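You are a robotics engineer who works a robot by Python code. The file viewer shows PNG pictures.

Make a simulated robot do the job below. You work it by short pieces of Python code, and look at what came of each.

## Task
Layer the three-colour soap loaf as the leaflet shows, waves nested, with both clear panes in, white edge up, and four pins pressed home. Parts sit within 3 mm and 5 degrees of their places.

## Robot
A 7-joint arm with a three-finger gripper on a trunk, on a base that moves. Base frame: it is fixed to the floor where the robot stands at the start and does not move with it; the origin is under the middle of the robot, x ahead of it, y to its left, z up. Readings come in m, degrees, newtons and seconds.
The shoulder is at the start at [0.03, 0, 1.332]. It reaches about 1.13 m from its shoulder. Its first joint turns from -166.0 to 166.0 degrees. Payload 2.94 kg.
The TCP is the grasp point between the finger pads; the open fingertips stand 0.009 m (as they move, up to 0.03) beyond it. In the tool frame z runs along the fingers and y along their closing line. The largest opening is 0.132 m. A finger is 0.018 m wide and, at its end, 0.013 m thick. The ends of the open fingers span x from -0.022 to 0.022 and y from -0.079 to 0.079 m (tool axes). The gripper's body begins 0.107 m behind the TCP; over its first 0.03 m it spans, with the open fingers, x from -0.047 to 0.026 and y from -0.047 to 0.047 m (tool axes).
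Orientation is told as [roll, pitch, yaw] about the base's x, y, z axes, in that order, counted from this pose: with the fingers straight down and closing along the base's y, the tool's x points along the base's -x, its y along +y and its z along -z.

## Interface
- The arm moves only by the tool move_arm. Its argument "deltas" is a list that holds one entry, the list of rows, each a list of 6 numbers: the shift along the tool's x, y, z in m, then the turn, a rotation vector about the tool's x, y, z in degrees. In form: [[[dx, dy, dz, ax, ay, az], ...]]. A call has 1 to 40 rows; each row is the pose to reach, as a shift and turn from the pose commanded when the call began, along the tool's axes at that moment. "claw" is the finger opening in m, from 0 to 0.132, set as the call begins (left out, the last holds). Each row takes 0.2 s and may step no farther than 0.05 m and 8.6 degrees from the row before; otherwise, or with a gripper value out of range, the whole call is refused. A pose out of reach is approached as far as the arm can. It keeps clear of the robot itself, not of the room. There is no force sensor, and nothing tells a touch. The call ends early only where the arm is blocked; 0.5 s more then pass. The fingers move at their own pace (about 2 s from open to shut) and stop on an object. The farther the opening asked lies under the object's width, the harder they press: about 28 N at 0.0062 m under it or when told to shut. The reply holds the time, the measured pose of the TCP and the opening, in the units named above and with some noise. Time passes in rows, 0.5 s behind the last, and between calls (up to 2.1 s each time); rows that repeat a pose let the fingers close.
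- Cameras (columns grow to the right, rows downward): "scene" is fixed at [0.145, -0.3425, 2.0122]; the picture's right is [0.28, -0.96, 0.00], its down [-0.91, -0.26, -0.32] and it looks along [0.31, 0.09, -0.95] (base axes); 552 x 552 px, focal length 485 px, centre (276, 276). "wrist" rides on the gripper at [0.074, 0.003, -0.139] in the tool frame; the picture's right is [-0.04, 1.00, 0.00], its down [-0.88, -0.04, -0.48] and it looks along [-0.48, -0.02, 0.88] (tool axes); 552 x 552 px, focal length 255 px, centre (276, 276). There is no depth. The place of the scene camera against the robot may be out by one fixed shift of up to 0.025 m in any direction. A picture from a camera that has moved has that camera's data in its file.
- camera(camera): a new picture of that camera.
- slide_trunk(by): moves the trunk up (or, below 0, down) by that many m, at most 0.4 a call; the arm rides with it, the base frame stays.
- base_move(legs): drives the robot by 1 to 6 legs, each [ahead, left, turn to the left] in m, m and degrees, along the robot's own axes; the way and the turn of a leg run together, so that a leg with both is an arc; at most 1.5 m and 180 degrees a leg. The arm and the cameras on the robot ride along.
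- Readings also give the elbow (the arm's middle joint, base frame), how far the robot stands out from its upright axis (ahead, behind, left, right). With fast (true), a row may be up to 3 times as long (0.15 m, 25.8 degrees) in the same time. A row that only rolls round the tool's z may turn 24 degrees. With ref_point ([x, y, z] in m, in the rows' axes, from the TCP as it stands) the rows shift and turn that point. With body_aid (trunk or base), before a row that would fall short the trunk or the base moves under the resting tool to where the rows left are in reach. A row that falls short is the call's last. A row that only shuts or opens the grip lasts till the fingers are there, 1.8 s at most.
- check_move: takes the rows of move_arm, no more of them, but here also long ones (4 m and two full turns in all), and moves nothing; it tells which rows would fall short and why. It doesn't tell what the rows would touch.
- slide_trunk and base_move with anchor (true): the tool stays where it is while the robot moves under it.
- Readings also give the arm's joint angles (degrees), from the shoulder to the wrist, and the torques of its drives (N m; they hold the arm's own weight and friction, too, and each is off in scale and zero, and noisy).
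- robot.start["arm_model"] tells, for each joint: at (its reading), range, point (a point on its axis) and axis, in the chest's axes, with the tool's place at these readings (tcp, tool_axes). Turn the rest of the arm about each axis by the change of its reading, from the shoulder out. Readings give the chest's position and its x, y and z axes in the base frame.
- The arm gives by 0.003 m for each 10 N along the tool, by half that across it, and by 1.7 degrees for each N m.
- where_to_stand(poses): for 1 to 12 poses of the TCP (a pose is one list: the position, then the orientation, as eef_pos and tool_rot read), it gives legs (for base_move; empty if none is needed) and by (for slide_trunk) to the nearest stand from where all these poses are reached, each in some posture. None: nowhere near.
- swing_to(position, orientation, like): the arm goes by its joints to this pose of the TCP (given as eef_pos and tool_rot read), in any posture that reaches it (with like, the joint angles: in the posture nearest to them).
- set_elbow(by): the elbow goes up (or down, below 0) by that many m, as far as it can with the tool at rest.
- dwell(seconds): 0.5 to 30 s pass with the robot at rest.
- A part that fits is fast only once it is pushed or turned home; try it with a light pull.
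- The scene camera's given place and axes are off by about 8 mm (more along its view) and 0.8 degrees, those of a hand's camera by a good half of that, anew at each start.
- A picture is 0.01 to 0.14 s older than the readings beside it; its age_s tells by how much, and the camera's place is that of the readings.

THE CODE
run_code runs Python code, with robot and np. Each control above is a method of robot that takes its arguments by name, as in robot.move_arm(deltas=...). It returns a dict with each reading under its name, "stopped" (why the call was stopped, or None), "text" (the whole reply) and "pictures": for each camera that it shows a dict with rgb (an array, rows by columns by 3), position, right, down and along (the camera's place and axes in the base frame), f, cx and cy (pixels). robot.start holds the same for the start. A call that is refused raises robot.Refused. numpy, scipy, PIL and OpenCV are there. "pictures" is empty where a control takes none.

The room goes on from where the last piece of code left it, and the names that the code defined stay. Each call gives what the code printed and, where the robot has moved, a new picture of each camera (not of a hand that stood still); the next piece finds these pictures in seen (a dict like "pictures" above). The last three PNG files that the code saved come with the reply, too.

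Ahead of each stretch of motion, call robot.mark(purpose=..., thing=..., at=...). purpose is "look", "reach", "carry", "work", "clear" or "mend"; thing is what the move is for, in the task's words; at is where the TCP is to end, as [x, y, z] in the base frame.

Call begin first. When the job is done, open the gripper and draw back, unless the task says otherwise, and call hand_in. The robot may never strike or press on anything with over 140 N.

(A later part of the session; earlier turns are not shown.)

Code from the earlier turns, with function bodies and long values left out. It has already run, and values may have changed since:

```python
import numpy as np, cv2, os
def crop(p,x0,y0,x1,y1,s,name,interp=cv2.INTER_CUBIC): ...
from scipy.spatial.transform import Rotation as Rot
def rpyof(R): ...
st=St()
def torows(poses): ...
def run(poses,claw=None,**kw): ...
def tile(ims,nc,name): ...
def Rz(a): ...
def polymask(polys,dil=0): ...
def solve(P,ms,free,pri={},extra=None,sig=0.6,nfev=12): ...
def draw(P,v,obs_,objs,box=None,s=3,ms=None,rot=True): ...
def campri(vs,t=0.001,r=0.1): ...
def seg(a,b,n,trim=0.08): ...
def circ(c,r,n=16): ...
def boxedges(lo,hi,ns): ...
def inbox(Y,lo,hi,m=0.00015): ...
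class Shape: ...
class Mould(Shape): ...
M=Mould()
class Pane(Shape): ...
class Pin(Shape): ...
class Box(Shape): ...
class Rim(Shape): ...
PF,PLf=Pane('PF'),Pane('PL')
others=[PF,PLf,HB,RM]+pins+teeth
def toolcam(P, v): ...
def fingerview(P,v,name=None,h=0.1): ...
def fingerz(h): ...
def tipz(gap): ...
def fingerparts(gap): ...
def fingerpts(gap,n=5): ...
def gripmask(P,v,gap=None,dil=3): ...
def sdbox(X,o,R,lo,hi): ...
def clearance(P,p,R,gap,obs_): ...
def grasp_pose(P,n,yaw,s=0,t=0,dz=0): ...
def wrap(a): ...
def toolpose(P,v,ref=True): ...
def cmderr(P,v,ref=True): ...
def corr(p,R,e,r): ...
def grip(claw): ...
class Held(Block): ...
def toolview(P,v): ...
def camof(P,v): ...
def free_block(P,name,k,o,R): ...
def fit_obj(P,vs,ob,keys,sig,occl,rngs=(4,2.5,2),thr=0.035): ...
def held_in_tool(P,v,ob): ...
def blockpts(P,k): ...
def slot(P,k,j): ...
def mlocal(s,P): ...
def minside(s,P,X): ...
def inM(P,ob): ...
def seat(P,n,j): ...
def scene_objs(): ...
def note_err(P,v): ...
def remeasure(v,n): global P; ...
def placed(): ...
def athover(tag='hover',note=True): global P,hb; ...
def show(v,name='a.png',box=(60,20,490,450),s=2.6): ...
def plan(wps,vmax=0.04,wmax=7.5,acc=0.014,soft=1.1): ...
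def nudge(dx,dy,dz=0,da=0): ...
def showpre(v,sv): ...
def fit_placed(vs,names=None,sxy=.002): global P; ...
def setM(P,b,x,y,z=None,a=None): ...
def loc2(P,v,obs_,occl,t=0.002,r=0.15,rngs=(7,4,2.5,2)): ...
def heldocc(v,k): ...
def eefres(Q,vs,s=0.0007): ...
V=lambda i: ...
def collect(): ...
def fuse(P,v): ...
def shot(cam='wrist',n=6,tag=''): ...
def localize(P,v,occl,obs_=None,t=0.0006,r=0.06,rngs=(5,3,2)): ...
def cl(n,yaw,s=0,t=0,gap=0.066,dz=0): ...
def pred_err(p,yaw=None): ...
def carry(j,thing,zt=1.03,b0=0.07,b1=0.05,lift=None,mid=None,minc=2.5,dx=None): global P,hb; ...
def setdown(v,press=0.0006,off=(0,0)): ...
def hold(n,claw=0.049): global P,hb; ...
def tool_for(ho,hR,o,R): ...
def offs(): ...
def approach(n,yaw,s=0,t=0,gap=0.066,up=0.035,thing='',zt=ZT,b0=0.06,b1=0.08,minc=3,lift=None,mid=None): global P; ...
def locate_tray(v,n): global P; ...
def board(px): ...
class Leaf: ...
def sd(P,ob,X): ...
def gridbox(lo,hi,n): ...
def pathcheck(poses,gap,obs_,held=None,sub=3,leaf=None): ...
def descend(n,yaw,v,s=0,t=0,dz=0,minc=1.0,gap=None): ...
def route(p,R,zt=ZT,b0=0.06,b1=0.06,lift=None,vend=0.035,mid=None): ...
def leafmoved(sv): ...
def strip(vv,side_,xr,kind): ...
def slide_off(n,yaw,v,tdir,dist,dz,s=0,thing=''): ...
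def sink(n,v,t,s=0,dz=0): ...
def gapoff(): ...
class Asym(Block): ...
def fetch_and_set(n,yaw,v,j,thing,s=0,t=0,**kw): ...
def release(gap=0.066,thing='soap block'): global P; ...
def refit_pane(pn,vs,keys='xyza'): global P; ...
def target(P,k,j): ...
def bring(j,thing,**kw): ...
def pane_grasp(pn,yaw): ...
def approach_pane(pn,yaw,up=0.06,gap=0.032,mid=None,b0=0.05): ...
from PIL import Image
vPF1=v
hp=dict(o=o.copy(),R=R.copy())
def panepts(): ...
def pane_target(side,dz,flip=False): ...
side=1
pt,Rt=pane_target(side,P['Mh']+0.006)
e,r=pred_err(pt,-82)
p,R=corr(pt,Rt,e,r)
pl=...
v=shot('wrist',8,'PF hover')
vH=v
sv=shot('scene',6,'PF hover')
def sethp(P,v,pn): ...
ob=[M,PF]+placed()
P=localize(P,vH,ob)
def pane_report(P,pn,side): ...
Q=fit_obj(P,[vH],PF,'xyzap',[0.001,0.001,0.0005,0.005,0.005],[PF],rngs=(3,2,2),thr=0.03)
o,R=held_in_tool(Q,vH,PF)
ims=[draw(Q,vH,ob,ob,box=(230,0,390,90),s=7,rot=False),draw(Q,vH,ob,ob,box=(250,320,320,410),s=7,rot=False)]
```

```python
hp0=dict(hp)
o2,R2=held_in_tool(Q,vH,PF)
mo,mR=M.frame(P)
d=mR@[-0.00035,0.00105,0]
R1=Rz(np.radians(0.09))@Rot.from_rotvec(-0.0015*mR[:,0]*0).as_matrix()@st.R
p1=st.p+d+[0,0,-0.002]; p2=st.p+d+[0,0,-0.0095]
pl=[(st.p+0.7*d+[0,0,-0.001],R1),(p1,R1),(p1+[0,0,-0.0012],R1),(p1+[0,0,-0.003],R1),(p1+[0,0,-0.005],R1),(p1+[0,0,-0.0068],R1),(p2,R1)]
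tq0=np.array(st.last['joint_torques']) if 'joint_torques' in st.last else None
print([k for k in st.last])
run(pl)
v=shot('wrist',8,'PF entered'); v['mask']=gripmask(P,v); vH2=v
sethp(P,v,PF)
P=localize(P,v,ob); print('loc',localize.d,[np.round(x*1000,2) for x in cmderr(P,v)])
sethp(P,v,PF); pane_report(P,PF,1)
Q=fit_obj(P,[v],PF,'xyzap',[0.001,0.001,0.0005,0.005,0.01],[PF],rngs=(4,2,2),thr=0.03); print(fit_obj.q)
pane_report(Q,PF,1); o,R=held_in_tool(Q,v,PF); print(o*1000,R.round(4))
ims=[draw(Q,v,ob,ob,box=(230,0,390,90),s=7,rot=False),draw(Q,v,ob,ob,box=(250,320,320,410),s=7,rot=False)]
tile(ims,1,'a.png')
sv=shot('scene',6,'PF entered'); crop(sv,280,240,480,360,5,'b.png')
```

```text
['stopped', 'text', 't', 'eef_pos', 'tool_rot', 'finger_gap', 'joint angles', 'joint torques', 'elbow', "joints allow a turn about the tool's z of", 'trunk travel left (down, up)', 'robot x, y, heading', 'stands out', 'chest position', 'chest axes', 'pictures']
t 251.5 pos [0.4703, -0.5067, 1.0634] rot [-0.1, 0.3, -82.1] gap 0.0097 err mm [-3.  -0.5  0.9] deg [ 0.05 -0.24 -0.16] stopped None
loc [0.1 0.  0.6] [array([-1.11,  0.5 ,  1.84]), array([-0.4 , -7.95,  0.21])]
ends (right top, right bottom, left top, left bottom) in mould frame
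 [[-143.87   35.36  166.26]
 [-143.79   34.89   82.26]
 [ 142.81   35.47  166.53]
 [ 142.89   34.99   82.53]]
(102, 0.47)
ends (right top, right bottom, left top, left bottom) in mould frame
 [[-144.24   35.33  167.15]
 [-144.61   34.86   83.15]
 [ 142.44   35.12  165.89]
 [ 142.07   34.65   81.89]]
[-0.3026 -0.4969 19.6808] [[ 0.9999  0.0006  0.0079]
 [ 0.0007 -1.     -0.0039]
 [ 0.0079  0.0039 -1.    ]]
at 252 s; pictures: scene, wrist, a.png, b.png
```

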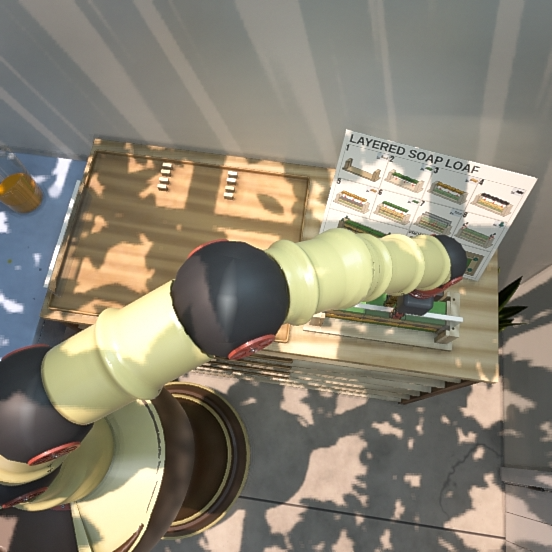

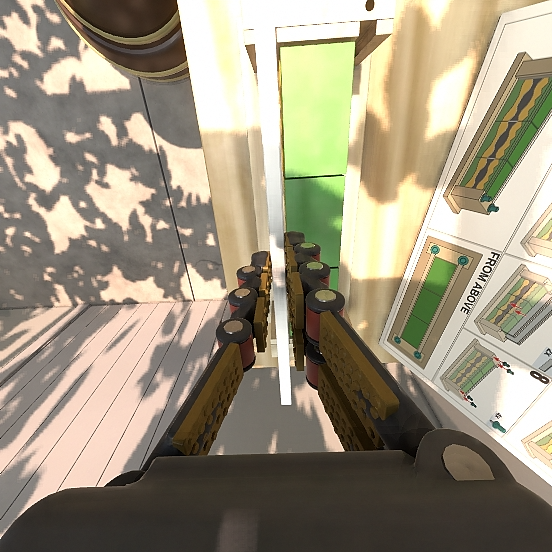

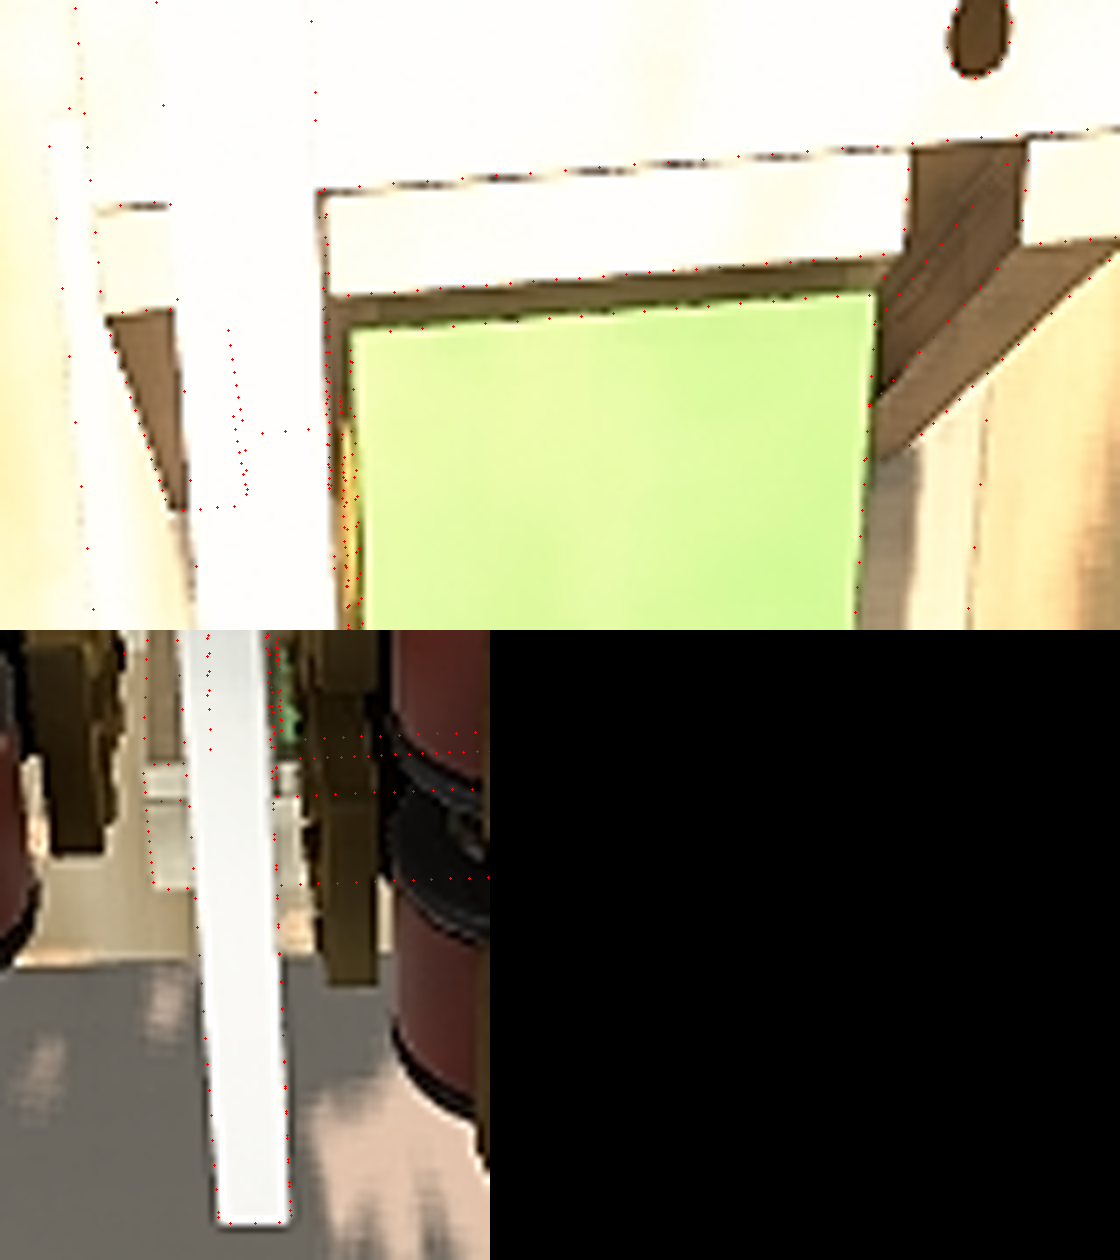

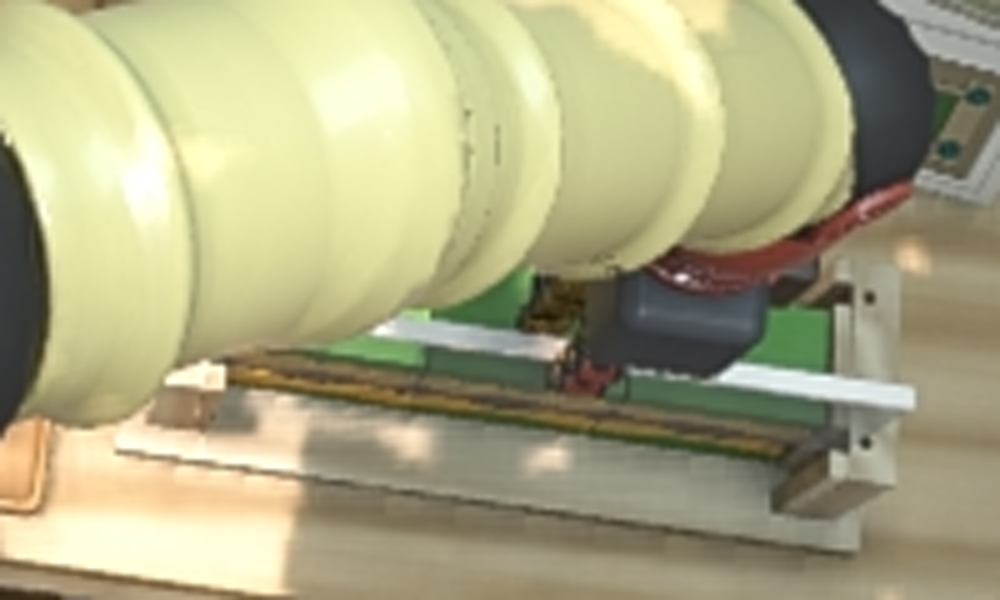

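```python
print(vH['r']['joint torques'],vH2['r']['joint torques'])
def loaftop():
    return max(b.geom(P)[0][:,2].max() for b in placed())
print([ (b.name,round(b.geom(P)[0][:,2].max(),4)) for b in placed()[-3:]])
tp,tR=toolpose(P,vH2)
zt=loaftop()+0.0018+tipz(0.0097); print(tp,zt)
d=mR@[0.0007,-0.0006,0]
# take half of the estimated lean out (top leans toward +y of the mould)
R1=Rot.from_rotvec(0.003*mR[:,0]).as_matrix()@st.R
print((Rot.from_rotvec(0.003*mR[:,0]).as_matrix()@[0,0,1])@mR)
p1=st.p+d; p1[2]=st.p[2]-(tp[2]-zt)-0.0002
pl=plan([(np.r_[p1[:2],st.p[2]-0.012],R1,0.004,0.006),(p1,R1,0,0.010)],acc=0.004,soft=0.8); print(len(pl),np.array([q[0] for q in pl]))
run(pl)
print(st.last['joint torques'])
v=shot('wrist',8,'PF down'); v['mask']=gripmask(P,v); vH3=v
sethp(P,v,PF)
P=localize(P,v,ob); print('loc',localize.d,[np.round(x*1000,2) for x in cmderr(P,v)],toolpose(P,v)[0])
sethp(P,v,PF); pane_report(P,PF,1)
Image.fromarray(draw(P,v,ob,ob,box=(150,0,450,450),s=2.6)).save('a.png')
sv=shot('scene',6,'PF down'); crop(sv,280,240,480,360,5,'b.png')
```

```text
[-0.37, -27.89, -29.95, -16.81, 0.08, 0.29, -0.11] [-0.83, -28.64, -29.22, -16.17, 0.03, 0.24, -0.07]
[('G5am', np.float64(0.9599)), ('G5bm', np.float64(0.9599)), ('G5cm', np.float64(0.96))]
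[ 0.4722 -0.5057  1.0643] 0.9901100680775927
[ 0.    -0.003  1.   ]
11 [[ 0.4735 -0.506   1.0585]
 [ 0.4737 -0.5056  1.0525]
 [ 0.4738 -0.5054  1.0438]
 [ 0.4738 -0.5054  1.0339]
 [ 0.4738 -0.5054  1.024 ]
 [ 0.4738 -0.5054  1.0141]
 [ 0.4738 -0.5054  1.0043]
 [ 0.4738 -0.5054  0.9959]
 [ 0.4738 -0.5054  0.9912]
 [ 0.4738 -0.5054  0.9891]
 [ 0.4738 -0.5054  0.9881]]
t 254.0 pos [0.4726, -0.5056, 0.9903] rot [-0.6, 0.3, -82.0] gap 0.0097 err mm [-1.2 -0.2  2.2] deg [ 0.    0.08 -0.05] stopped None
[-1.7, -27.92, -28.23, -14.01, 0.21, 0.84, -0.1]
loc [-0.3  0.3 -0.4] [array([-0.76,  1.01,  2.7 ]), array([-0.6 , -3.28,  0.04])] [ 0.473  -0.5044  0.9908]
ends (right top, right bottom, left top, left bottom) in mould frame
 [[-142.7    34.52   92.69]
 [-142.58   34.69    8.69]
 [ 143.98   34.58   93.1 ]
 [ 144.1    34.74    9.1 ]]
at 254 s; pictures: scene, wrist, a.png, b.png
```

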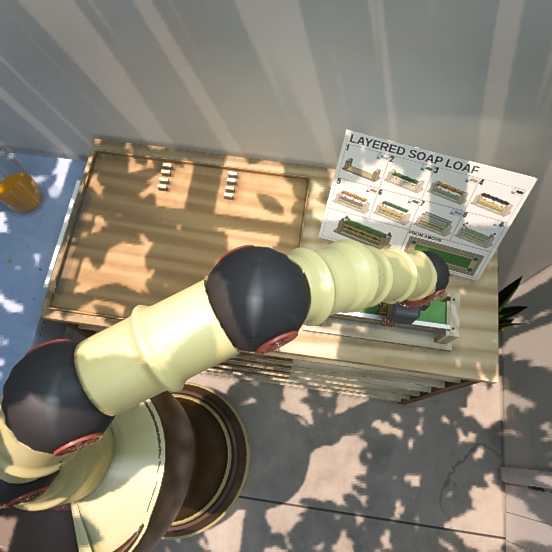

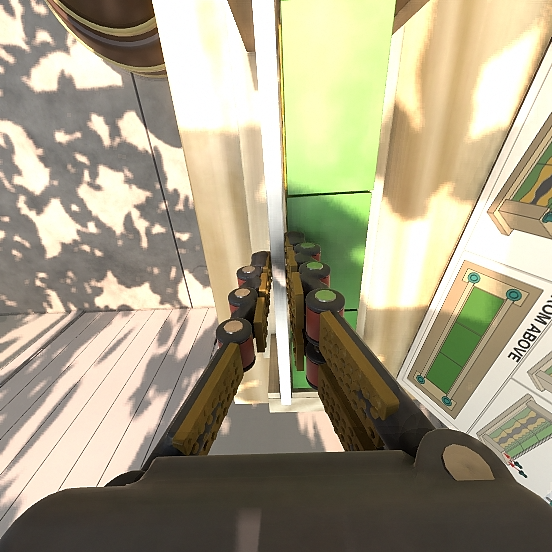

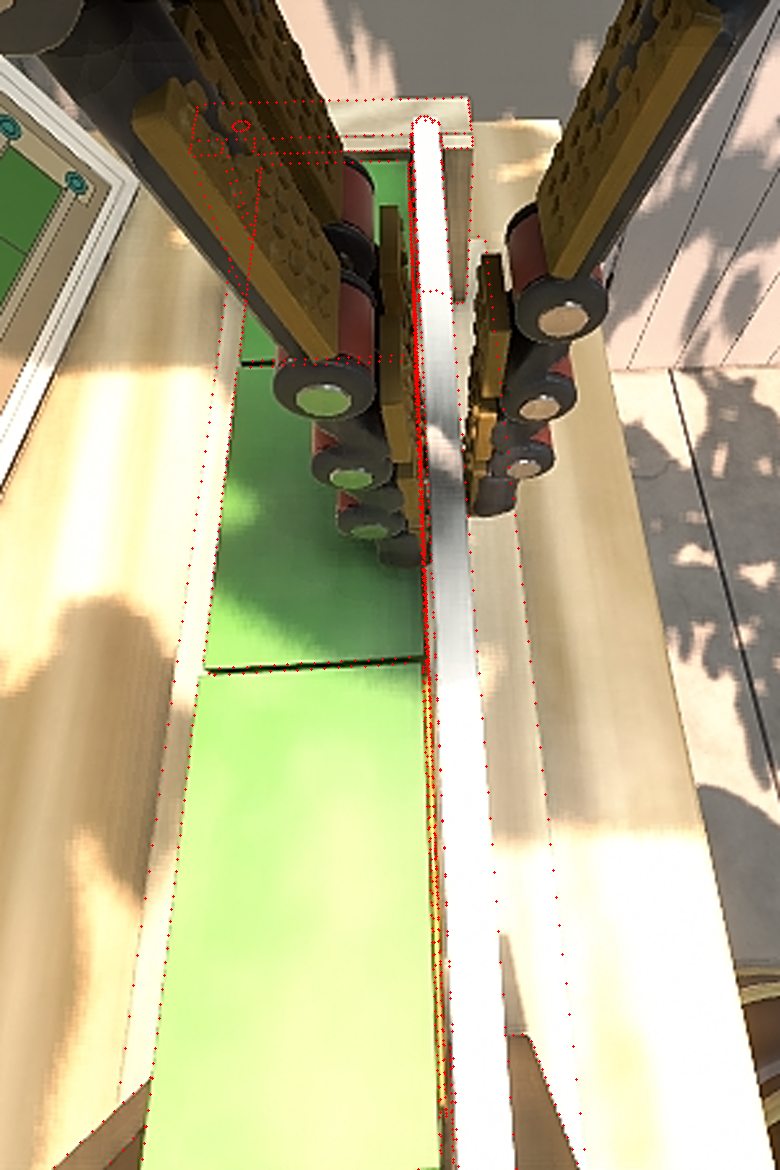

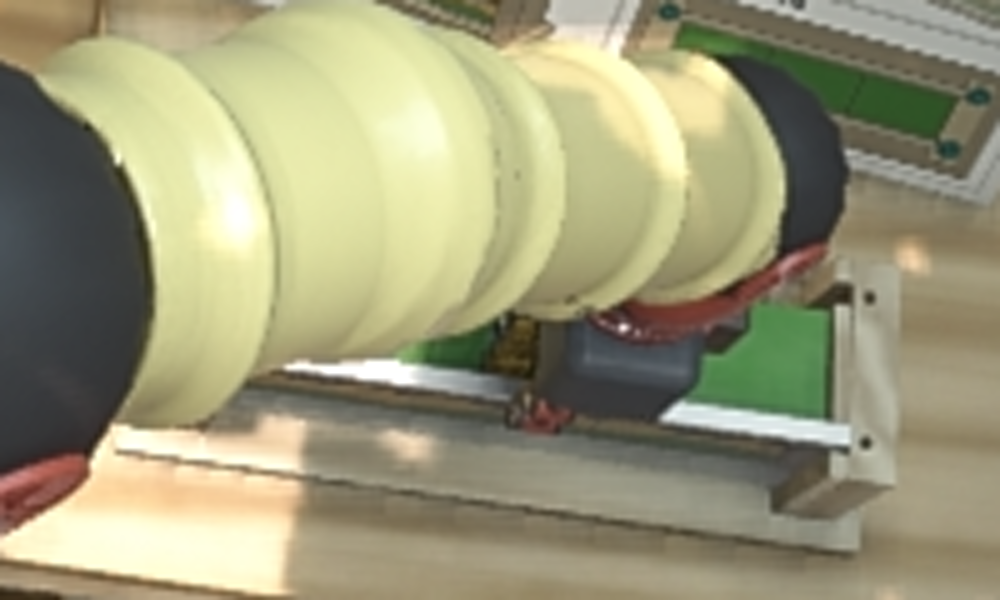

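```python
note_err(P,vH3)
robot.mark(purpose='clear',thing='clear pane',at=[float(x) for x in st.p+[0,0,0.05]])
grip(0.018)
v=shot('wrist',8,'PF released'); v['mask']=gripmask(P,v); vH4=v
def seat(pn,side):
    mo,mR=M.frame(P); o=mo+mR@[0,side*0.0345,P['PH']]; n=pn.name
    P.update({n+'x':o[0],n+'y':o[1],n+'z':o[2],n+'a':P['Ma'],n+'r':0.,n+'p':0.})
seat(PF,1)
P=localize(P,v,ob); print('loc',localize.d,[np.round(x*1000,2) for x in cmderr(P,v)],toolpose(P,v)[0])
Image.fromarray(draw(P,v,ob,ob,box=(150,0,450,450),s=2.6)).save('a.png')
tile([draw(P,v,ob,ob,box=(250,350,330,430),s=7,rot=False),draw(P,v,[],ob,box=(250,350,330,430),s=7,rot=False)],2,'c.png')
sv=shot('scene',6,'PF released'); crop(sv,280,240,480,360,5,'b.png')
```

```text
t 255.0 pos [0.4734, -0.504, 0.9906] rot [-0.7, 0.4, -82.0] gap 0.0183 err mm [-0.4  1.4  2.5] deg [ 0.09  0.2  -0.05] stopped None
loc [ 0.1 -0.1 -0.3] [array([0.28, 1.18, 2.57]), array([-1.01,  0.09,  1.1 ])] [ 0.4741 -0.5043  0.9906]
at 255 s; pictures: scene, wrist, a.png, c.png, b.png
```

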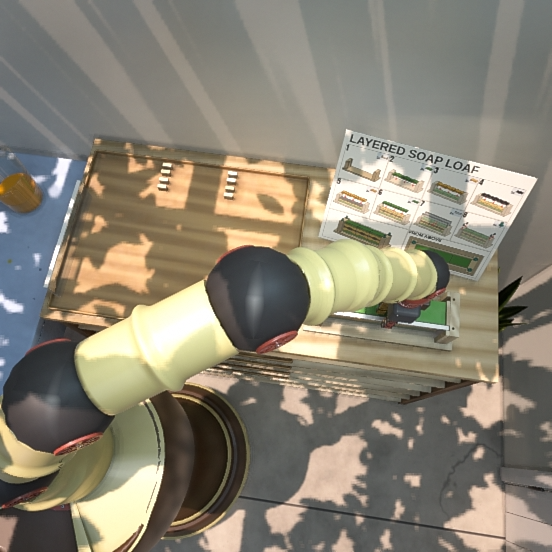

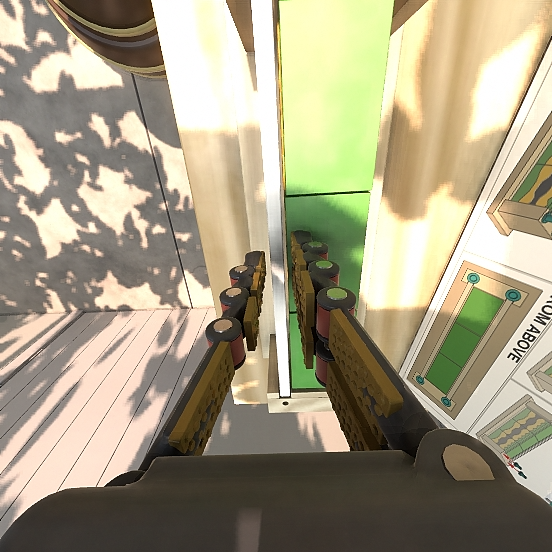

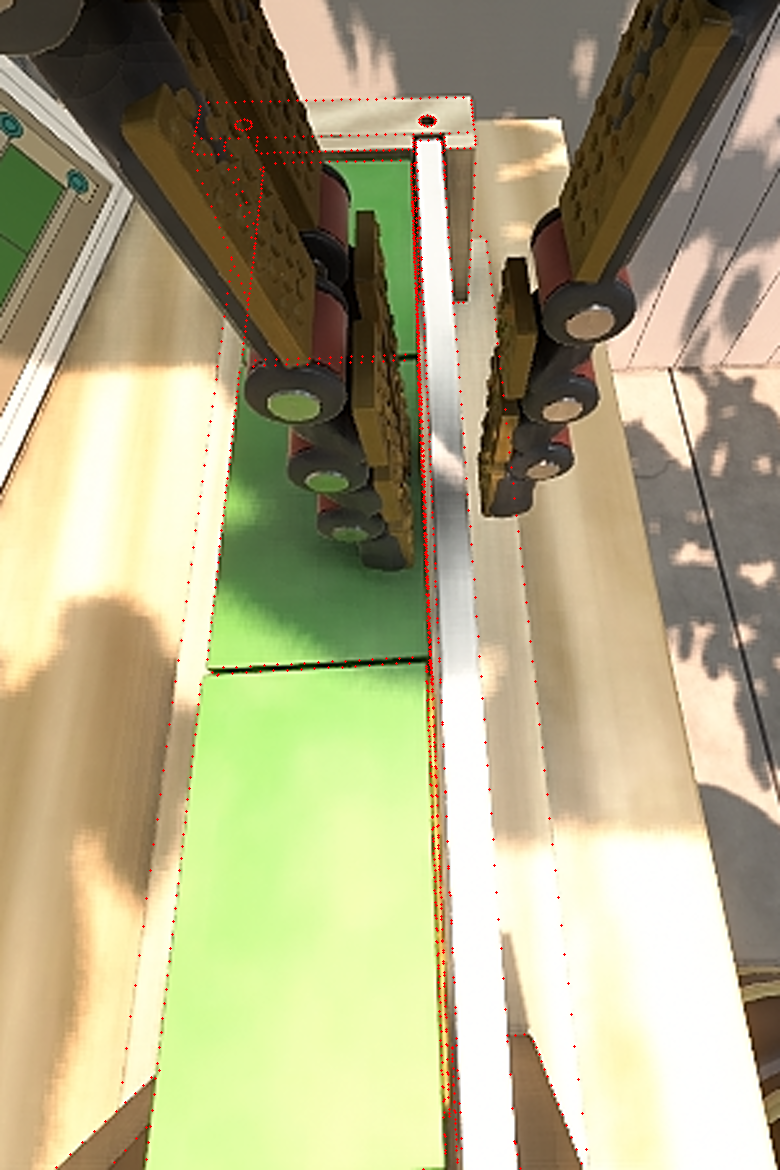

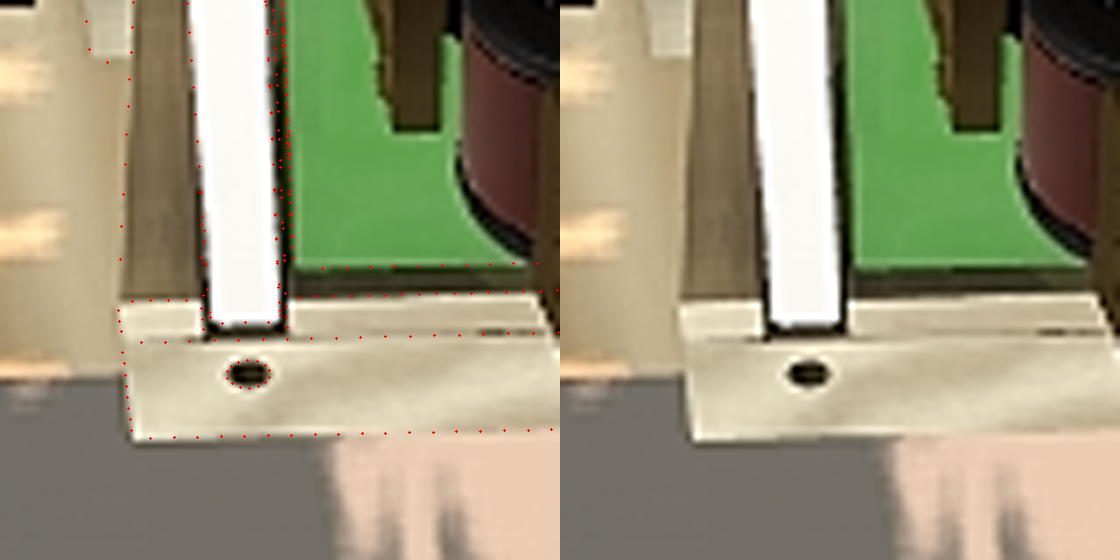

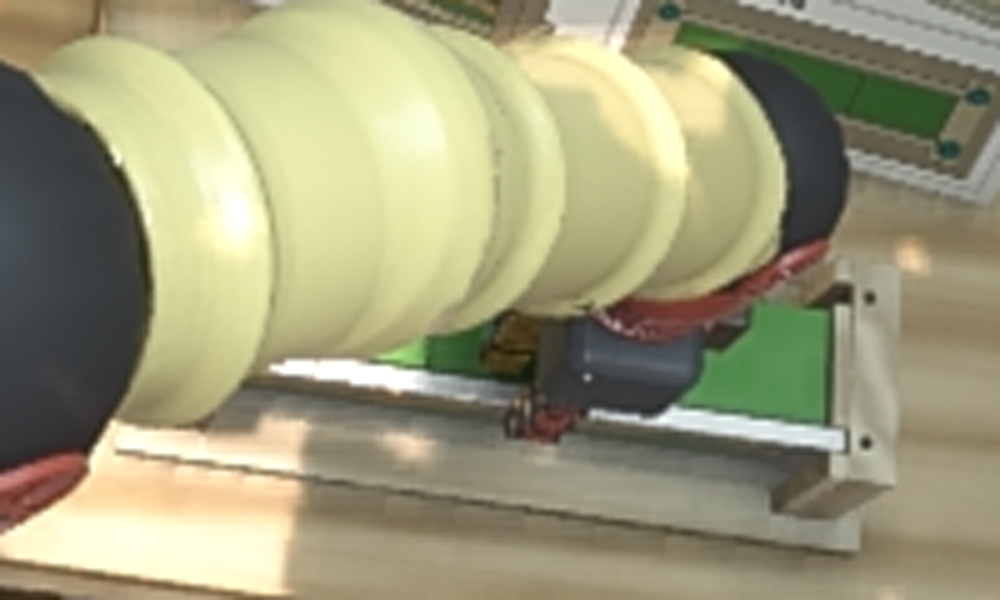

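```python
print(PLf.frame(P)[0],np.degrees(P['PLa']))
g,Rg=pane_grasp(PLf,8.1); p,Rc_=corr(g+[0,0,0.06],Rg,*pred_err(g,8.1))
pl=route(p,Rc_,p[2]+0.025,0.04,0.05)
print(len(pl),pathcheck(pl,0.018,scene_objs()))
t_=robot.check_move(deltas=[torows(pl)])['text']; print(t_); assert t_.startswith('every')
print(np.array([np.r_[q[0],rpyof(q[1])[2]] for q in pl]))
```

```text
[0.4694 0.2922 0.95  ] 8.120953610951563
leaflet clearance (195.3, 'leaflet', 0)
24 [(3.9, 'G5am', 0), (4.4, 'PF', 0), (18.2, 'Y4bm', 0), (23.9, 'G5bm', 0)]
every row is in reach
[[  0.4738  -0.5054   0.9968 -81.946 ]
 [  0.4738  -0.5053   1.0191 -81.9301]
 [  0.4737  -0.4901   1.0499 -80.2179]
 [  0.4736  -0.4458   1.0541 -75.2169]
 [  0.4734  -0.4006   1.0541 -70.1085]
 [  0.4733  -0.3553   1.0541 -65.    ]
 [  0.4731  -0.3101   1.0541 -59.8915]
 [  0.473   -0.2648   1.0541 -54.7831]
 [  0.4728  -0.2196   1.0541 -49.6746]
 [  0.4726  -0.1743   1.0541 -44.5661]
 [  0.4725  -0.1291   1.0541 -39.4577]
 [  0.4723  -0.0838   1.0541 -34.3493]
 [  0.4722  -0.0386   1.0541 -29.2409]
 [  0.472    0.0067   1.0541 -24.1325]
 [  0.4718   0.0519   1.0541 -19.0241]
 [  0.4717   0.0972   1.0541 -13.9158]
 [  0.4715   0.1424   1.0541  -8.8075]
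 [  0.4714   0.1877   1.0541  -3.6992]
 [  0.4712   0.2327   1.0541   1.3786]
 [  0.4711   0.2684   1.0525   5.406 ]
 [  0.471    0.2876   1.0423   7.5752]
 [  0.471    0.2913   1.0335   7.9966]
 [  0.471    0.2916   1.0302   8.034 ]
 [  0.471    0.2917   1.0291   8.0366]]
at 255 s; pictures: scene, wrist
```

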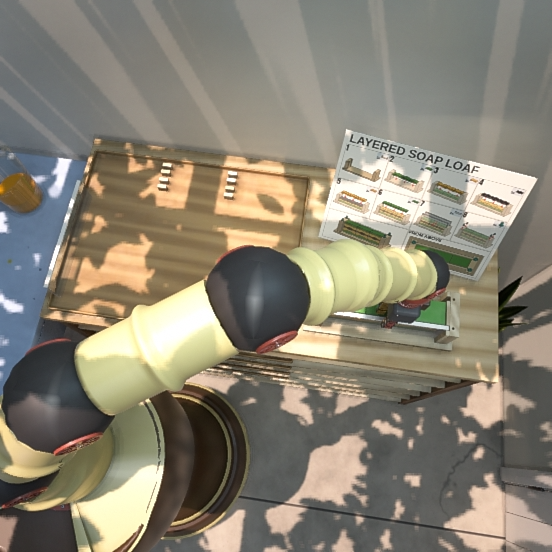

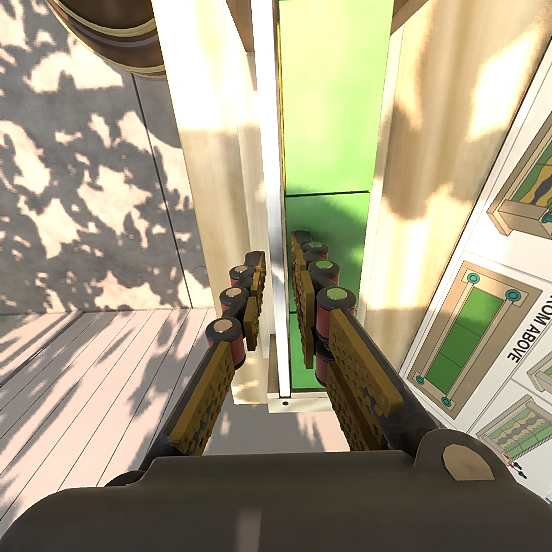

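```python
robot.mark(purpose='reach',thing='second clear pane',at=[float(x) for x in g])
run(pl)
v=shot('wrist',8,'PL pre'); v['mask']=gripmask(P,v); vPL=v
sv=shot('scene',6,'PL pre'); print(leafmoved(sv)); svPL=sv
print([np.round(x*1000,2) for x in cmderr(P,v)])
Image.fromarray(draw(P,v,[PLf],[PLf],box=(0,0,552,552),s=2)).save('a.png')
crop(sv,280,240,480,360,5,'b.png')
```

```text
t 260.8 pos [0.4708, 0.2927, 1.0292] rot [-0.1, 0.0, 8.0] gap 0.0183 err mm [-0.2  1.   0.1] deg [-0.22 -0.03 -0.04] stopped None
(array([-0.01,  0.  ]), array([0., 0.]))
[array([-0.9 ,  1.41,  0.16]), array([-1.88,  0.55, -0.3 ])]
at 261 s; pictures: scene, wrist, a.png, b.png
```

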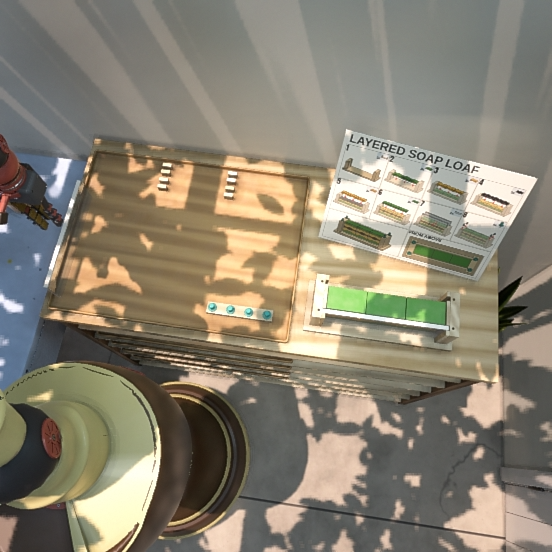

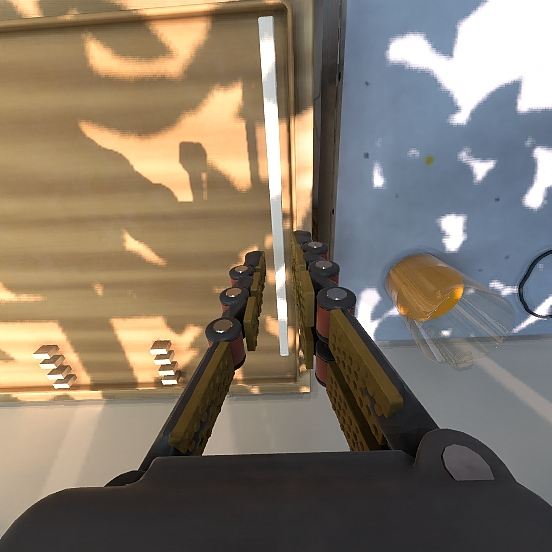

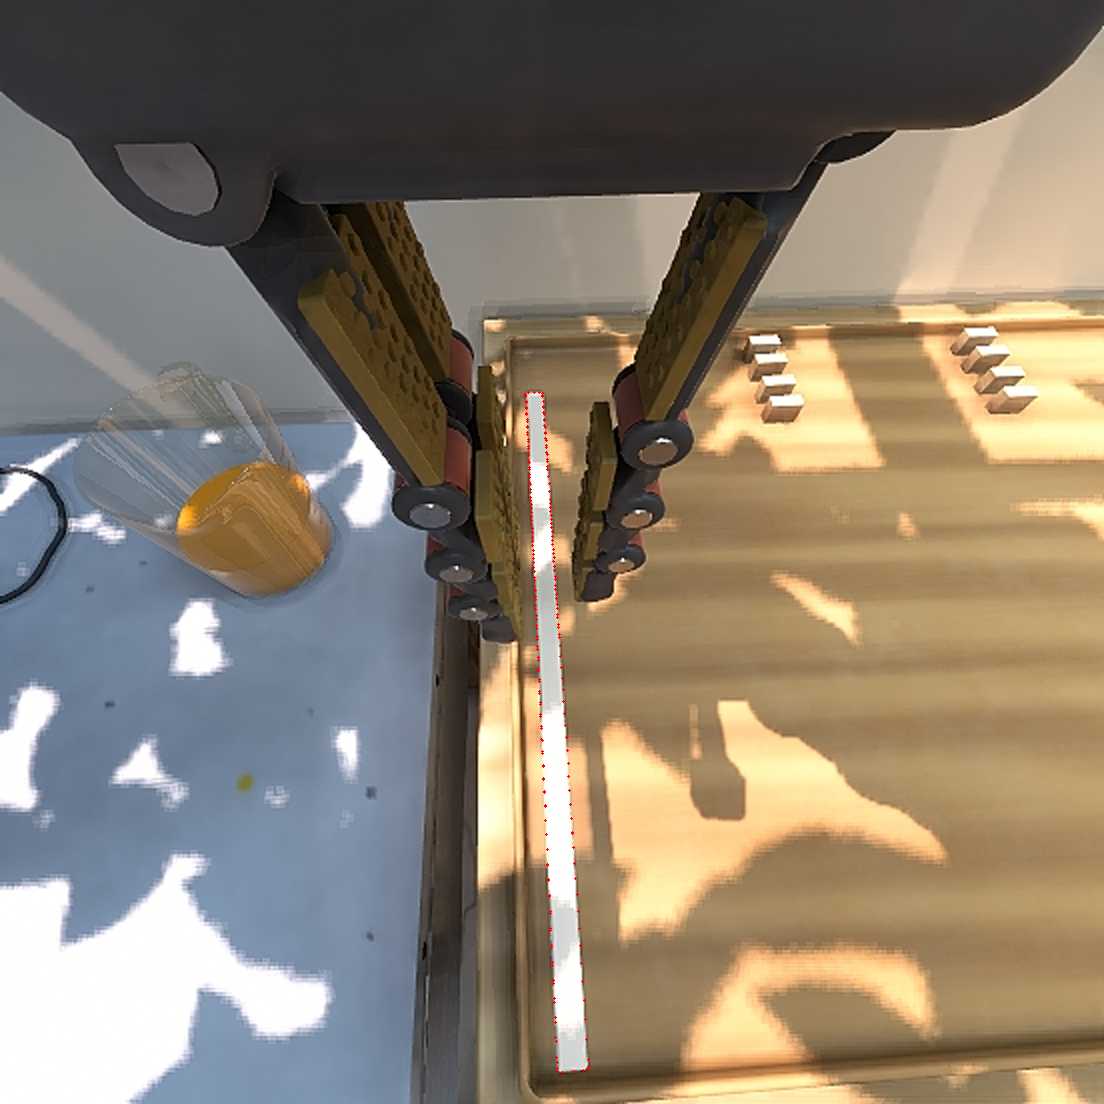

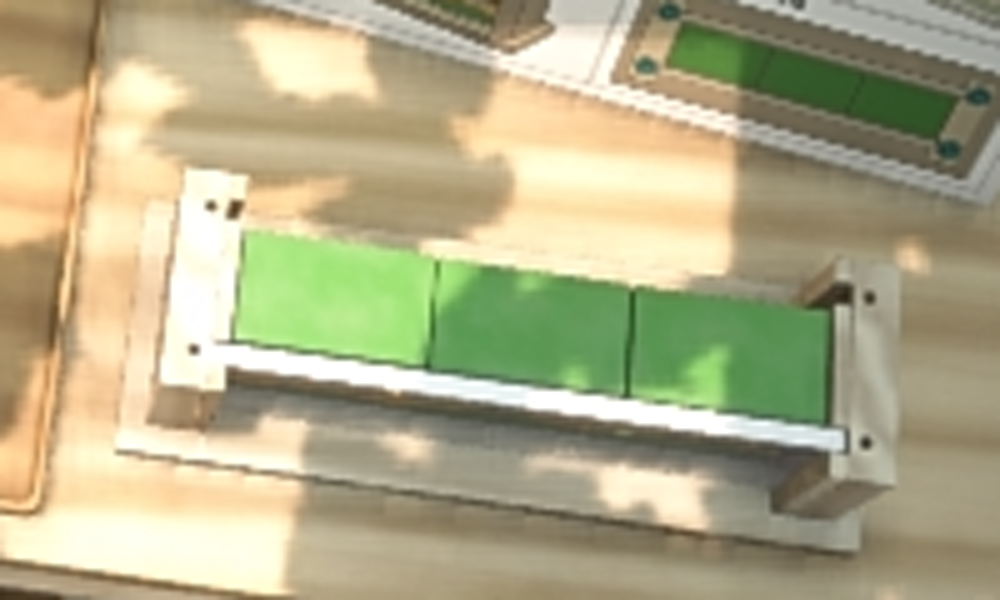

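```python
refit_pane(PLf,[vPL],'xya'); print(PLf.frame(P)[0],np.degrees(P['PLa']))
Q=fit_obj(P,[vPL],PLf,'xyza',[0.003,0.003,0.003,0.03],[PLf],rngs=(2,2),thr=0.03); print(PLf.frame(Q)[0],fit_obj.q)
e,r=cmderr(P,vPL)
g,Rg=pane_grasp(PLf,8.1); g=g+Rg@[0,0.0005,0]
ep,rp=pred_err(g,8.1); print(ep*1000,rp*1000)
e_=0.6*e+0.4*ep+[0,0,0.0007]; r_=0.6*r+0.4*rp
p,R=corr(g,Rg,e_,r_)
pl=plan([(p,R,0,0.02)])
print(len(pl),p,rpyof(R),pathcheck(pl,0.028,scene_objs()))
run(pl,0.028)
v=shot('wrist',6,'PL at grasp open'); v['mask']=gripmask(P,v); vPL1=v
P=localize(P,v,[PLf],obs_=[PLf])
print(localize.d, cmderr(P,v))
o,R=held_in_tool(P,v,PLf); print(o*1000, R.round(4))
Image.fromarray(draw(P,v,[PLf],[PLf],box=(160,0,400,420),s=2.6)).save('a.png')
```

```text
PL shift [ 0.1 -0.  -1.5]
[0.4695 0.2922 0.95  ] 8.036629007179899
[0.4695 0.2922 0.9499] (229, 0.25)
[-1.5961  0.5752  0.1822] [-2.0596 -0.3378  1.4759]
leaflet clearance (599.9, 'leaflet', 5)
6 [0.4706 0.2916 0.9684] [ 0.1091 -0.0267  8.013 ] [(9.0, 'PL', 5), (61.4, 'rim', 5), (238.3, 'K3', 5), (255.5, 'K2', 5)]
t 262.3 pos [0.4699, 0.2919, 0.9699] rot [-0.2, 0.1, 8.0] gap 0.0286 err mm [-0.7  0.3  1.5] deg [-0.32  0.08 -0.01] stopped None
[-0.  -0.   0.1] (array([-0.0006,  0.    ,  0.0011]), array([-0.0046,  0.0035,  0.0016]))
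[ 0.3369  0.6616 19.4513] [[-1.     -0.0012  0.0037]
 [-0.0012  1.     -0.0022]
 [-0.0036 -0.0021 -0.9999]]
at 262 s; pictures: scene, wrist, a.png
```

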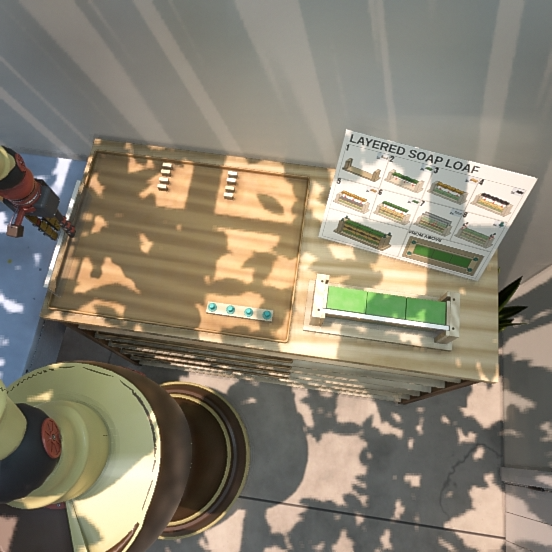

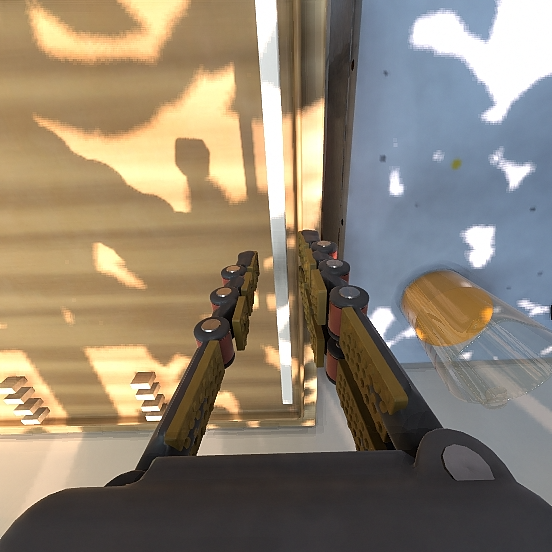

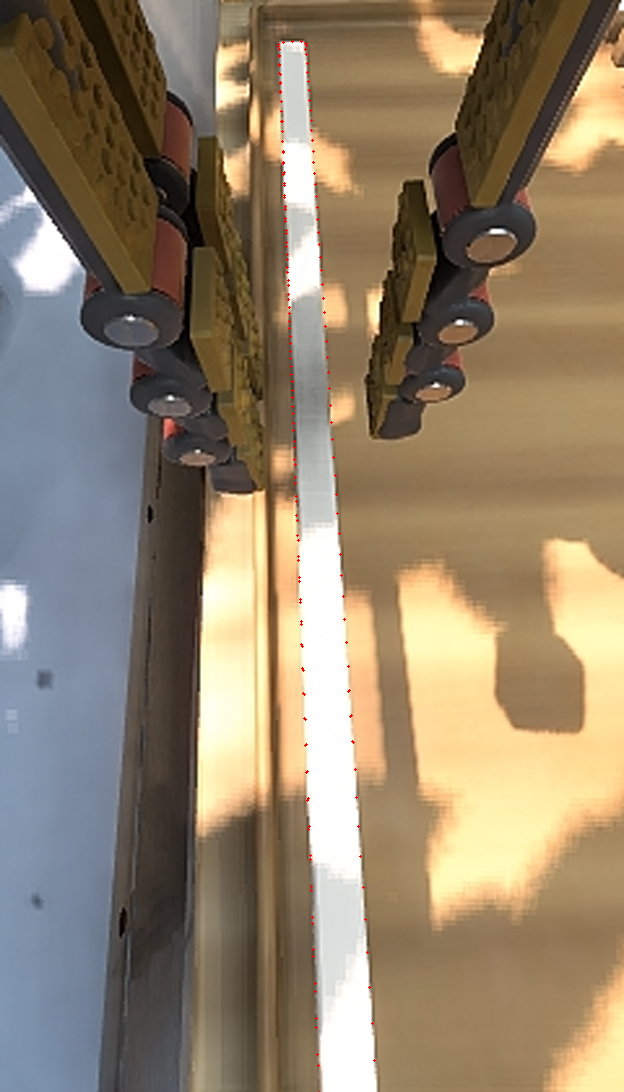

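```python
note_err(P,vPL1)
p=st.p+st.R@[0.0002,0.0011,0]
run([(p,st.R)]*3,0.002)
v=shot('wrist',8,'PL gripped'); v['mask']=gripmask(P,v); vPL2=v
P=localize(P,v,[PLf],obs_=[PLf])
print(localize.d, cmderr(P,v))
o,R=held_in_tool(P,v,PLf); print(o*1000, R.round(4))
Image.fromarray(draw(P,v,[PLf],[PLf],box=(160,0,400,420),s=2.6)).save('a.png')
hp=dict(o=o.copy(),R=R.copy())
side=-1
mo,mR=M.frame(P)
for flip in(False,True):
    pt,Rt=pane_target(side,P['Mh']+0.006,flip); print(flip,pt,rpyof(Rt))
```

```text
t 263.6 pos [0.4699, 0.2937, 0.968] rot [-0.1, 0.1, 8.0] gap 0.0098 err mm [-0.4  1.  -0.4] deg [-0.22  0.1  -0.01] stopped None
[ 0.1 -0.9  0.1] (array([0.0003, 0.0003, 0.0004]), array([-0.0014,  0.0022,  0.0007]))
[ 1.0982 -0.5914 18.7728] [[-1.     -0.0003  0.0019]
 [-0.0003  1.0001  0.0008]
 [-0.0019  0.0008 -1.    ]]
False [ 0.5414 -0.4964  1.0726] [  0.0462   0.1096 -81.9116]
True [ 0.5399 -0.4943  1.0726] [ 0.0462  0.1096 98.0884]
at 264 s; pictures: scene, wrist, a.png
```

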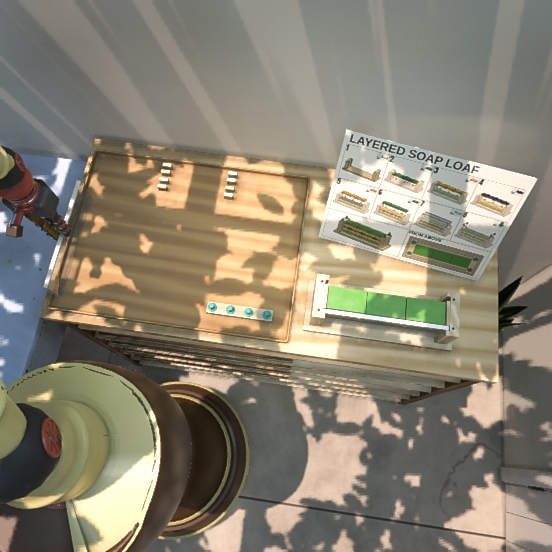

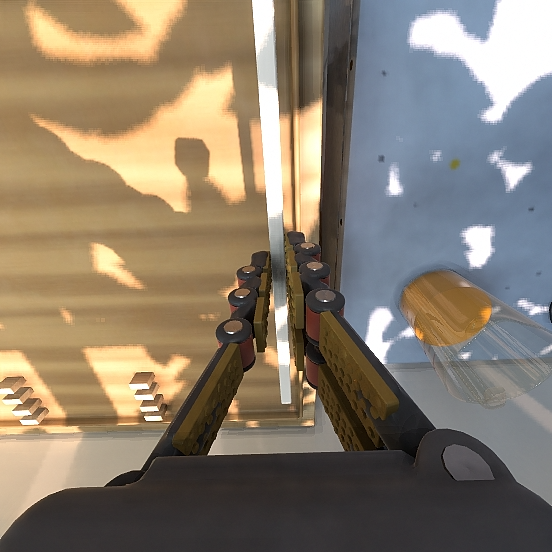

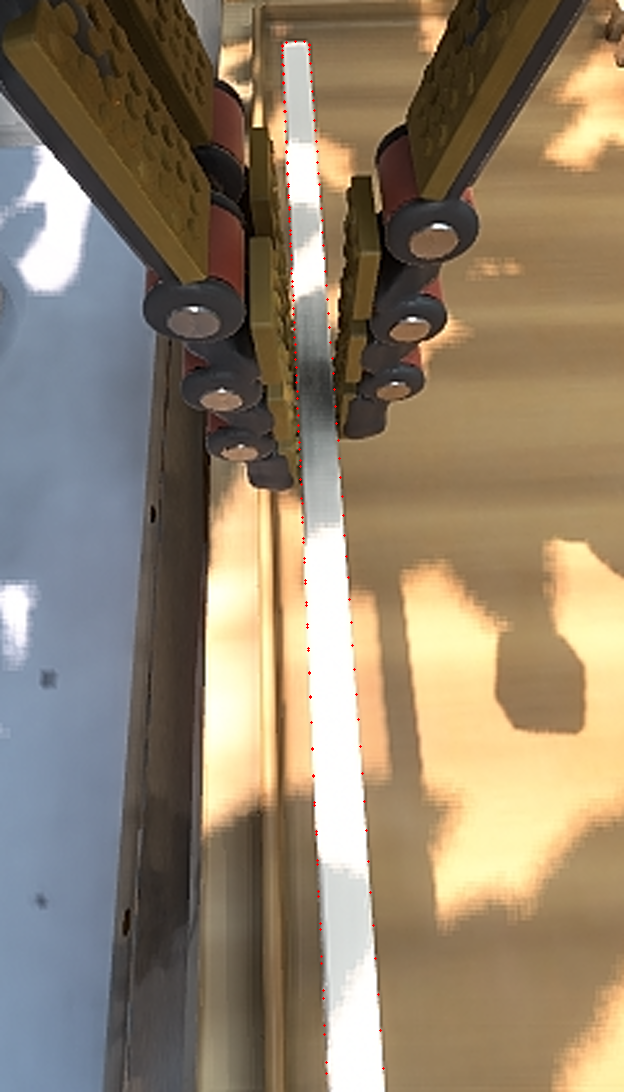

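```python
hp['o']=np.array([0.0006,-0.00055,0.0191]); 
u,_,vt=np.linalg.svd(np.array([[-1,-0.0005,0.0028],[-0.0005,1,0],[-0.0028,0,-1.]])); hp['R']=u@vt
pt,Rt=pane_target(side,P['Mh']+0.006,False); print(pt,rpyof(Rt))
e,r=pred_err(pt,-82); print(e*1000,np.degrees(r))
e=e+[0,0,-0.0008]
p,R=corr(pt,Rt,e,r)
pl=plan([(np.r_[st.p[:2]+[0,-0.001],st.p[2]+0.014],st.R,0.006,0.012),(np.r_[st.p[:2]+[0,-0.01],1.096],st.R,0.07,0.04),(np.array([0.505,-0.13,1.096]),R,0.1,0.04),(np.r_[p[:2],1.092],R,0.014,0.04),(p,R,0,0.015)],vmax=0.04,wmax=7,acc=0.010)
print(len(pl),pathcheck(pl,0.0097,[x for x in scene_objs() if x is not PLf],panepts()))
t_=robot.check_move(deltas=[torows(pl)])['text']; print(t_); assert t_.startswith('every')
print(np.array([np.r_[q[0],rpyof(q[1])[2]] for q in pl]))
print(st.last['stands out'])
```

```text
[ 0.5413 -0.4959  1.0729] [  0.       0.1604 -81.8996]
[-1.1126  0.7339  1.7451] [-0.0936 -0.1317  0.0873]
leaflet clearance (138.4, 'leaflet', 29)
30 [(6.5, 'mould', 29), (10.8, 'G5cm', 29), (11.0, 'G5am', 29), (11.1, 'G5bm', 29)]
every row is in reach
[[  0.4703   0.2922   0.9754   8.013 ]
 [  0.4703   0.291    0.9915   8.013 ]
 [  0.4703   0.2889   1.0175   8.013 ]
 [  0.4705   0.284    1.0531   7.5666]
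 [  0.4718   0.2649   1.0874   3.9886]
 [  0.4745   0.2323   1.096   -2.9701]
 [  0.4772   0.2003   1.096   -9.9649]
 [  0.4799   0.1682   1.096  -16.9596]
 [  0.4826   0.1361   1.096  -23.9543]
 [  0.4853   0.104    1.096  -30.9491]
 [  0.488    0.072    1.096  -37.9438]
 [  0.4907   0.0399   1.096  -44.9386]
 [  0.4934   0.0078   1.096  -51.9334]
 [  0.4961  -0.0243   1.096  -58.9282]
 [  0.4988  -0.0563   1.096  -65.9231]
 [  0.5018  -0.0915   1.096  -72.8667]
 [  0.5055  -0.1313   1.0958 -77.8675]
 [  0.5093  -0.1711   1.0955 -80.6629]
 [  0.5133  -0.2108   1.0951 -81.8627]
 [  0.5173  -0.2506   1.0947 -81.9873]
 [  0.5214  -0.2904   1.0943 -81.9873]
 [  0.5254  -0.3301   1.0938 -81.9873]
 [  0.5295  -0.3699   1.0934 -81.9873]
 [  0.5335  -0.4096   1.0929 -81.9873]
 [  0.5375  -0.448    1.0925 -81.9873]
 [  0.5405  -0.4775   1.0922 -81.9873]
 [  0.5423  -0.4949   1.0861 -81.9873]
 [  0.5424  -0.4966   1.0765 -81.9873]
 [  0.5424  -0.4966   1.0731 -81.9873]
 [  0.5424  -0.4966   1.072  -81.9873]]
[0.535, 0.27, 0.356, 0.27]
at 264 s; pictures: scene, wrist
```

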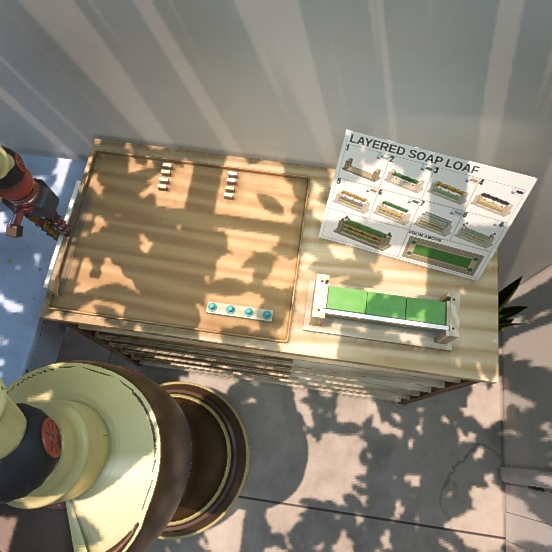

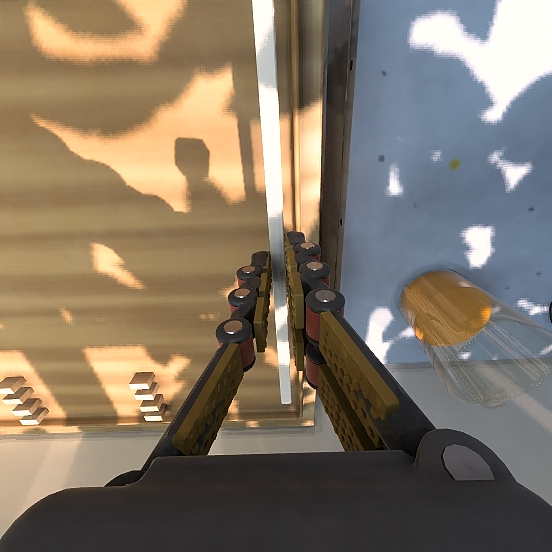

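```python
robot.mark(purpose='carry',thing='second clear pane',at=[float(x) for x in pane_target(side,0.008)[0]])
run(pl)
v=shot('wrist',8,'PL hover'); v['mask']=gripmask(P,v); vL=v
sv=shot('scene',6,'PL hover')
sethp(P,v,PLf)
ob=[M,PF,PLf]+placed()
P=localize(P,v,ob); print('loc',localize.d,[np.round(x*1000,2) for x in cmderr(P,v)])
sethp(P,v,PLf); pane_report(P,PLf,-1)
Q=fit_obj(P,[v],PLf,'xyzap',[0.001,0.001,0.0005,0.005,0.003],[PLf],rngs=(3,2,2),thr=0.03); print(fit_obj.q)
pane_report(Q,PLf,1); o,R=held_in_tool(Q,v,PLf); print(o*1000,R.round(4))
Image.fromarray(draw(Q,v,ob,ob,box=(130,0,430,450),s=2.6)).save('a.png')
ims=[draw(Q,v,ob,ob,box=(150,0,310,90),s=7,rot=False),draw(Q,v,ob,ob,box=(250,320,320,410),s=7,rot=False)]
tile(ims,1,'c.png')
crop(sv,280,240,480,360,5,'b.png')
```

```text
t 270.8 pos [0.5412, -0.4961, 1.0742] rot [0.0, 0.0, -81.9] gap 0.0098 err mm [-1.2  0.5  2.2] deg [-0.25 -0.15  0.09] stopped None
loc [ 0.3 -0.1  0.4] [array([-0.13,  1.12,  3.29]), array([-5.33, -4.44,  2.2 ])]
ends (right top, right bottom, left top, left bottom) in mould frame
 [[-143.17  -35.65  178.66]
 [-143.5   -35.78   94.66]
 [ 143.51  -35.46  177.53]
 [ 143.18  -35.6    93.53]]
(104, 0.33)
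ends (right top, right bottom, left top, left bottom) in mould frame
 [[-143.25  -35.59  178.53]
 [-143.6   -35.73   94.53]
 [ 143.43  -35.31  177.35]
 [ 143.08  -35.45   93.35]]
[ 0.5159 -0.6506 19.2519] [[-0.9999 -0.0002  0.003 ]
 [-0.0002  1.0001 -0.0001]
 [-0.0029  0.0001 -1.    ]]
at 271 s; pictures: scene, wrist, a.png, c.png, b.png
```

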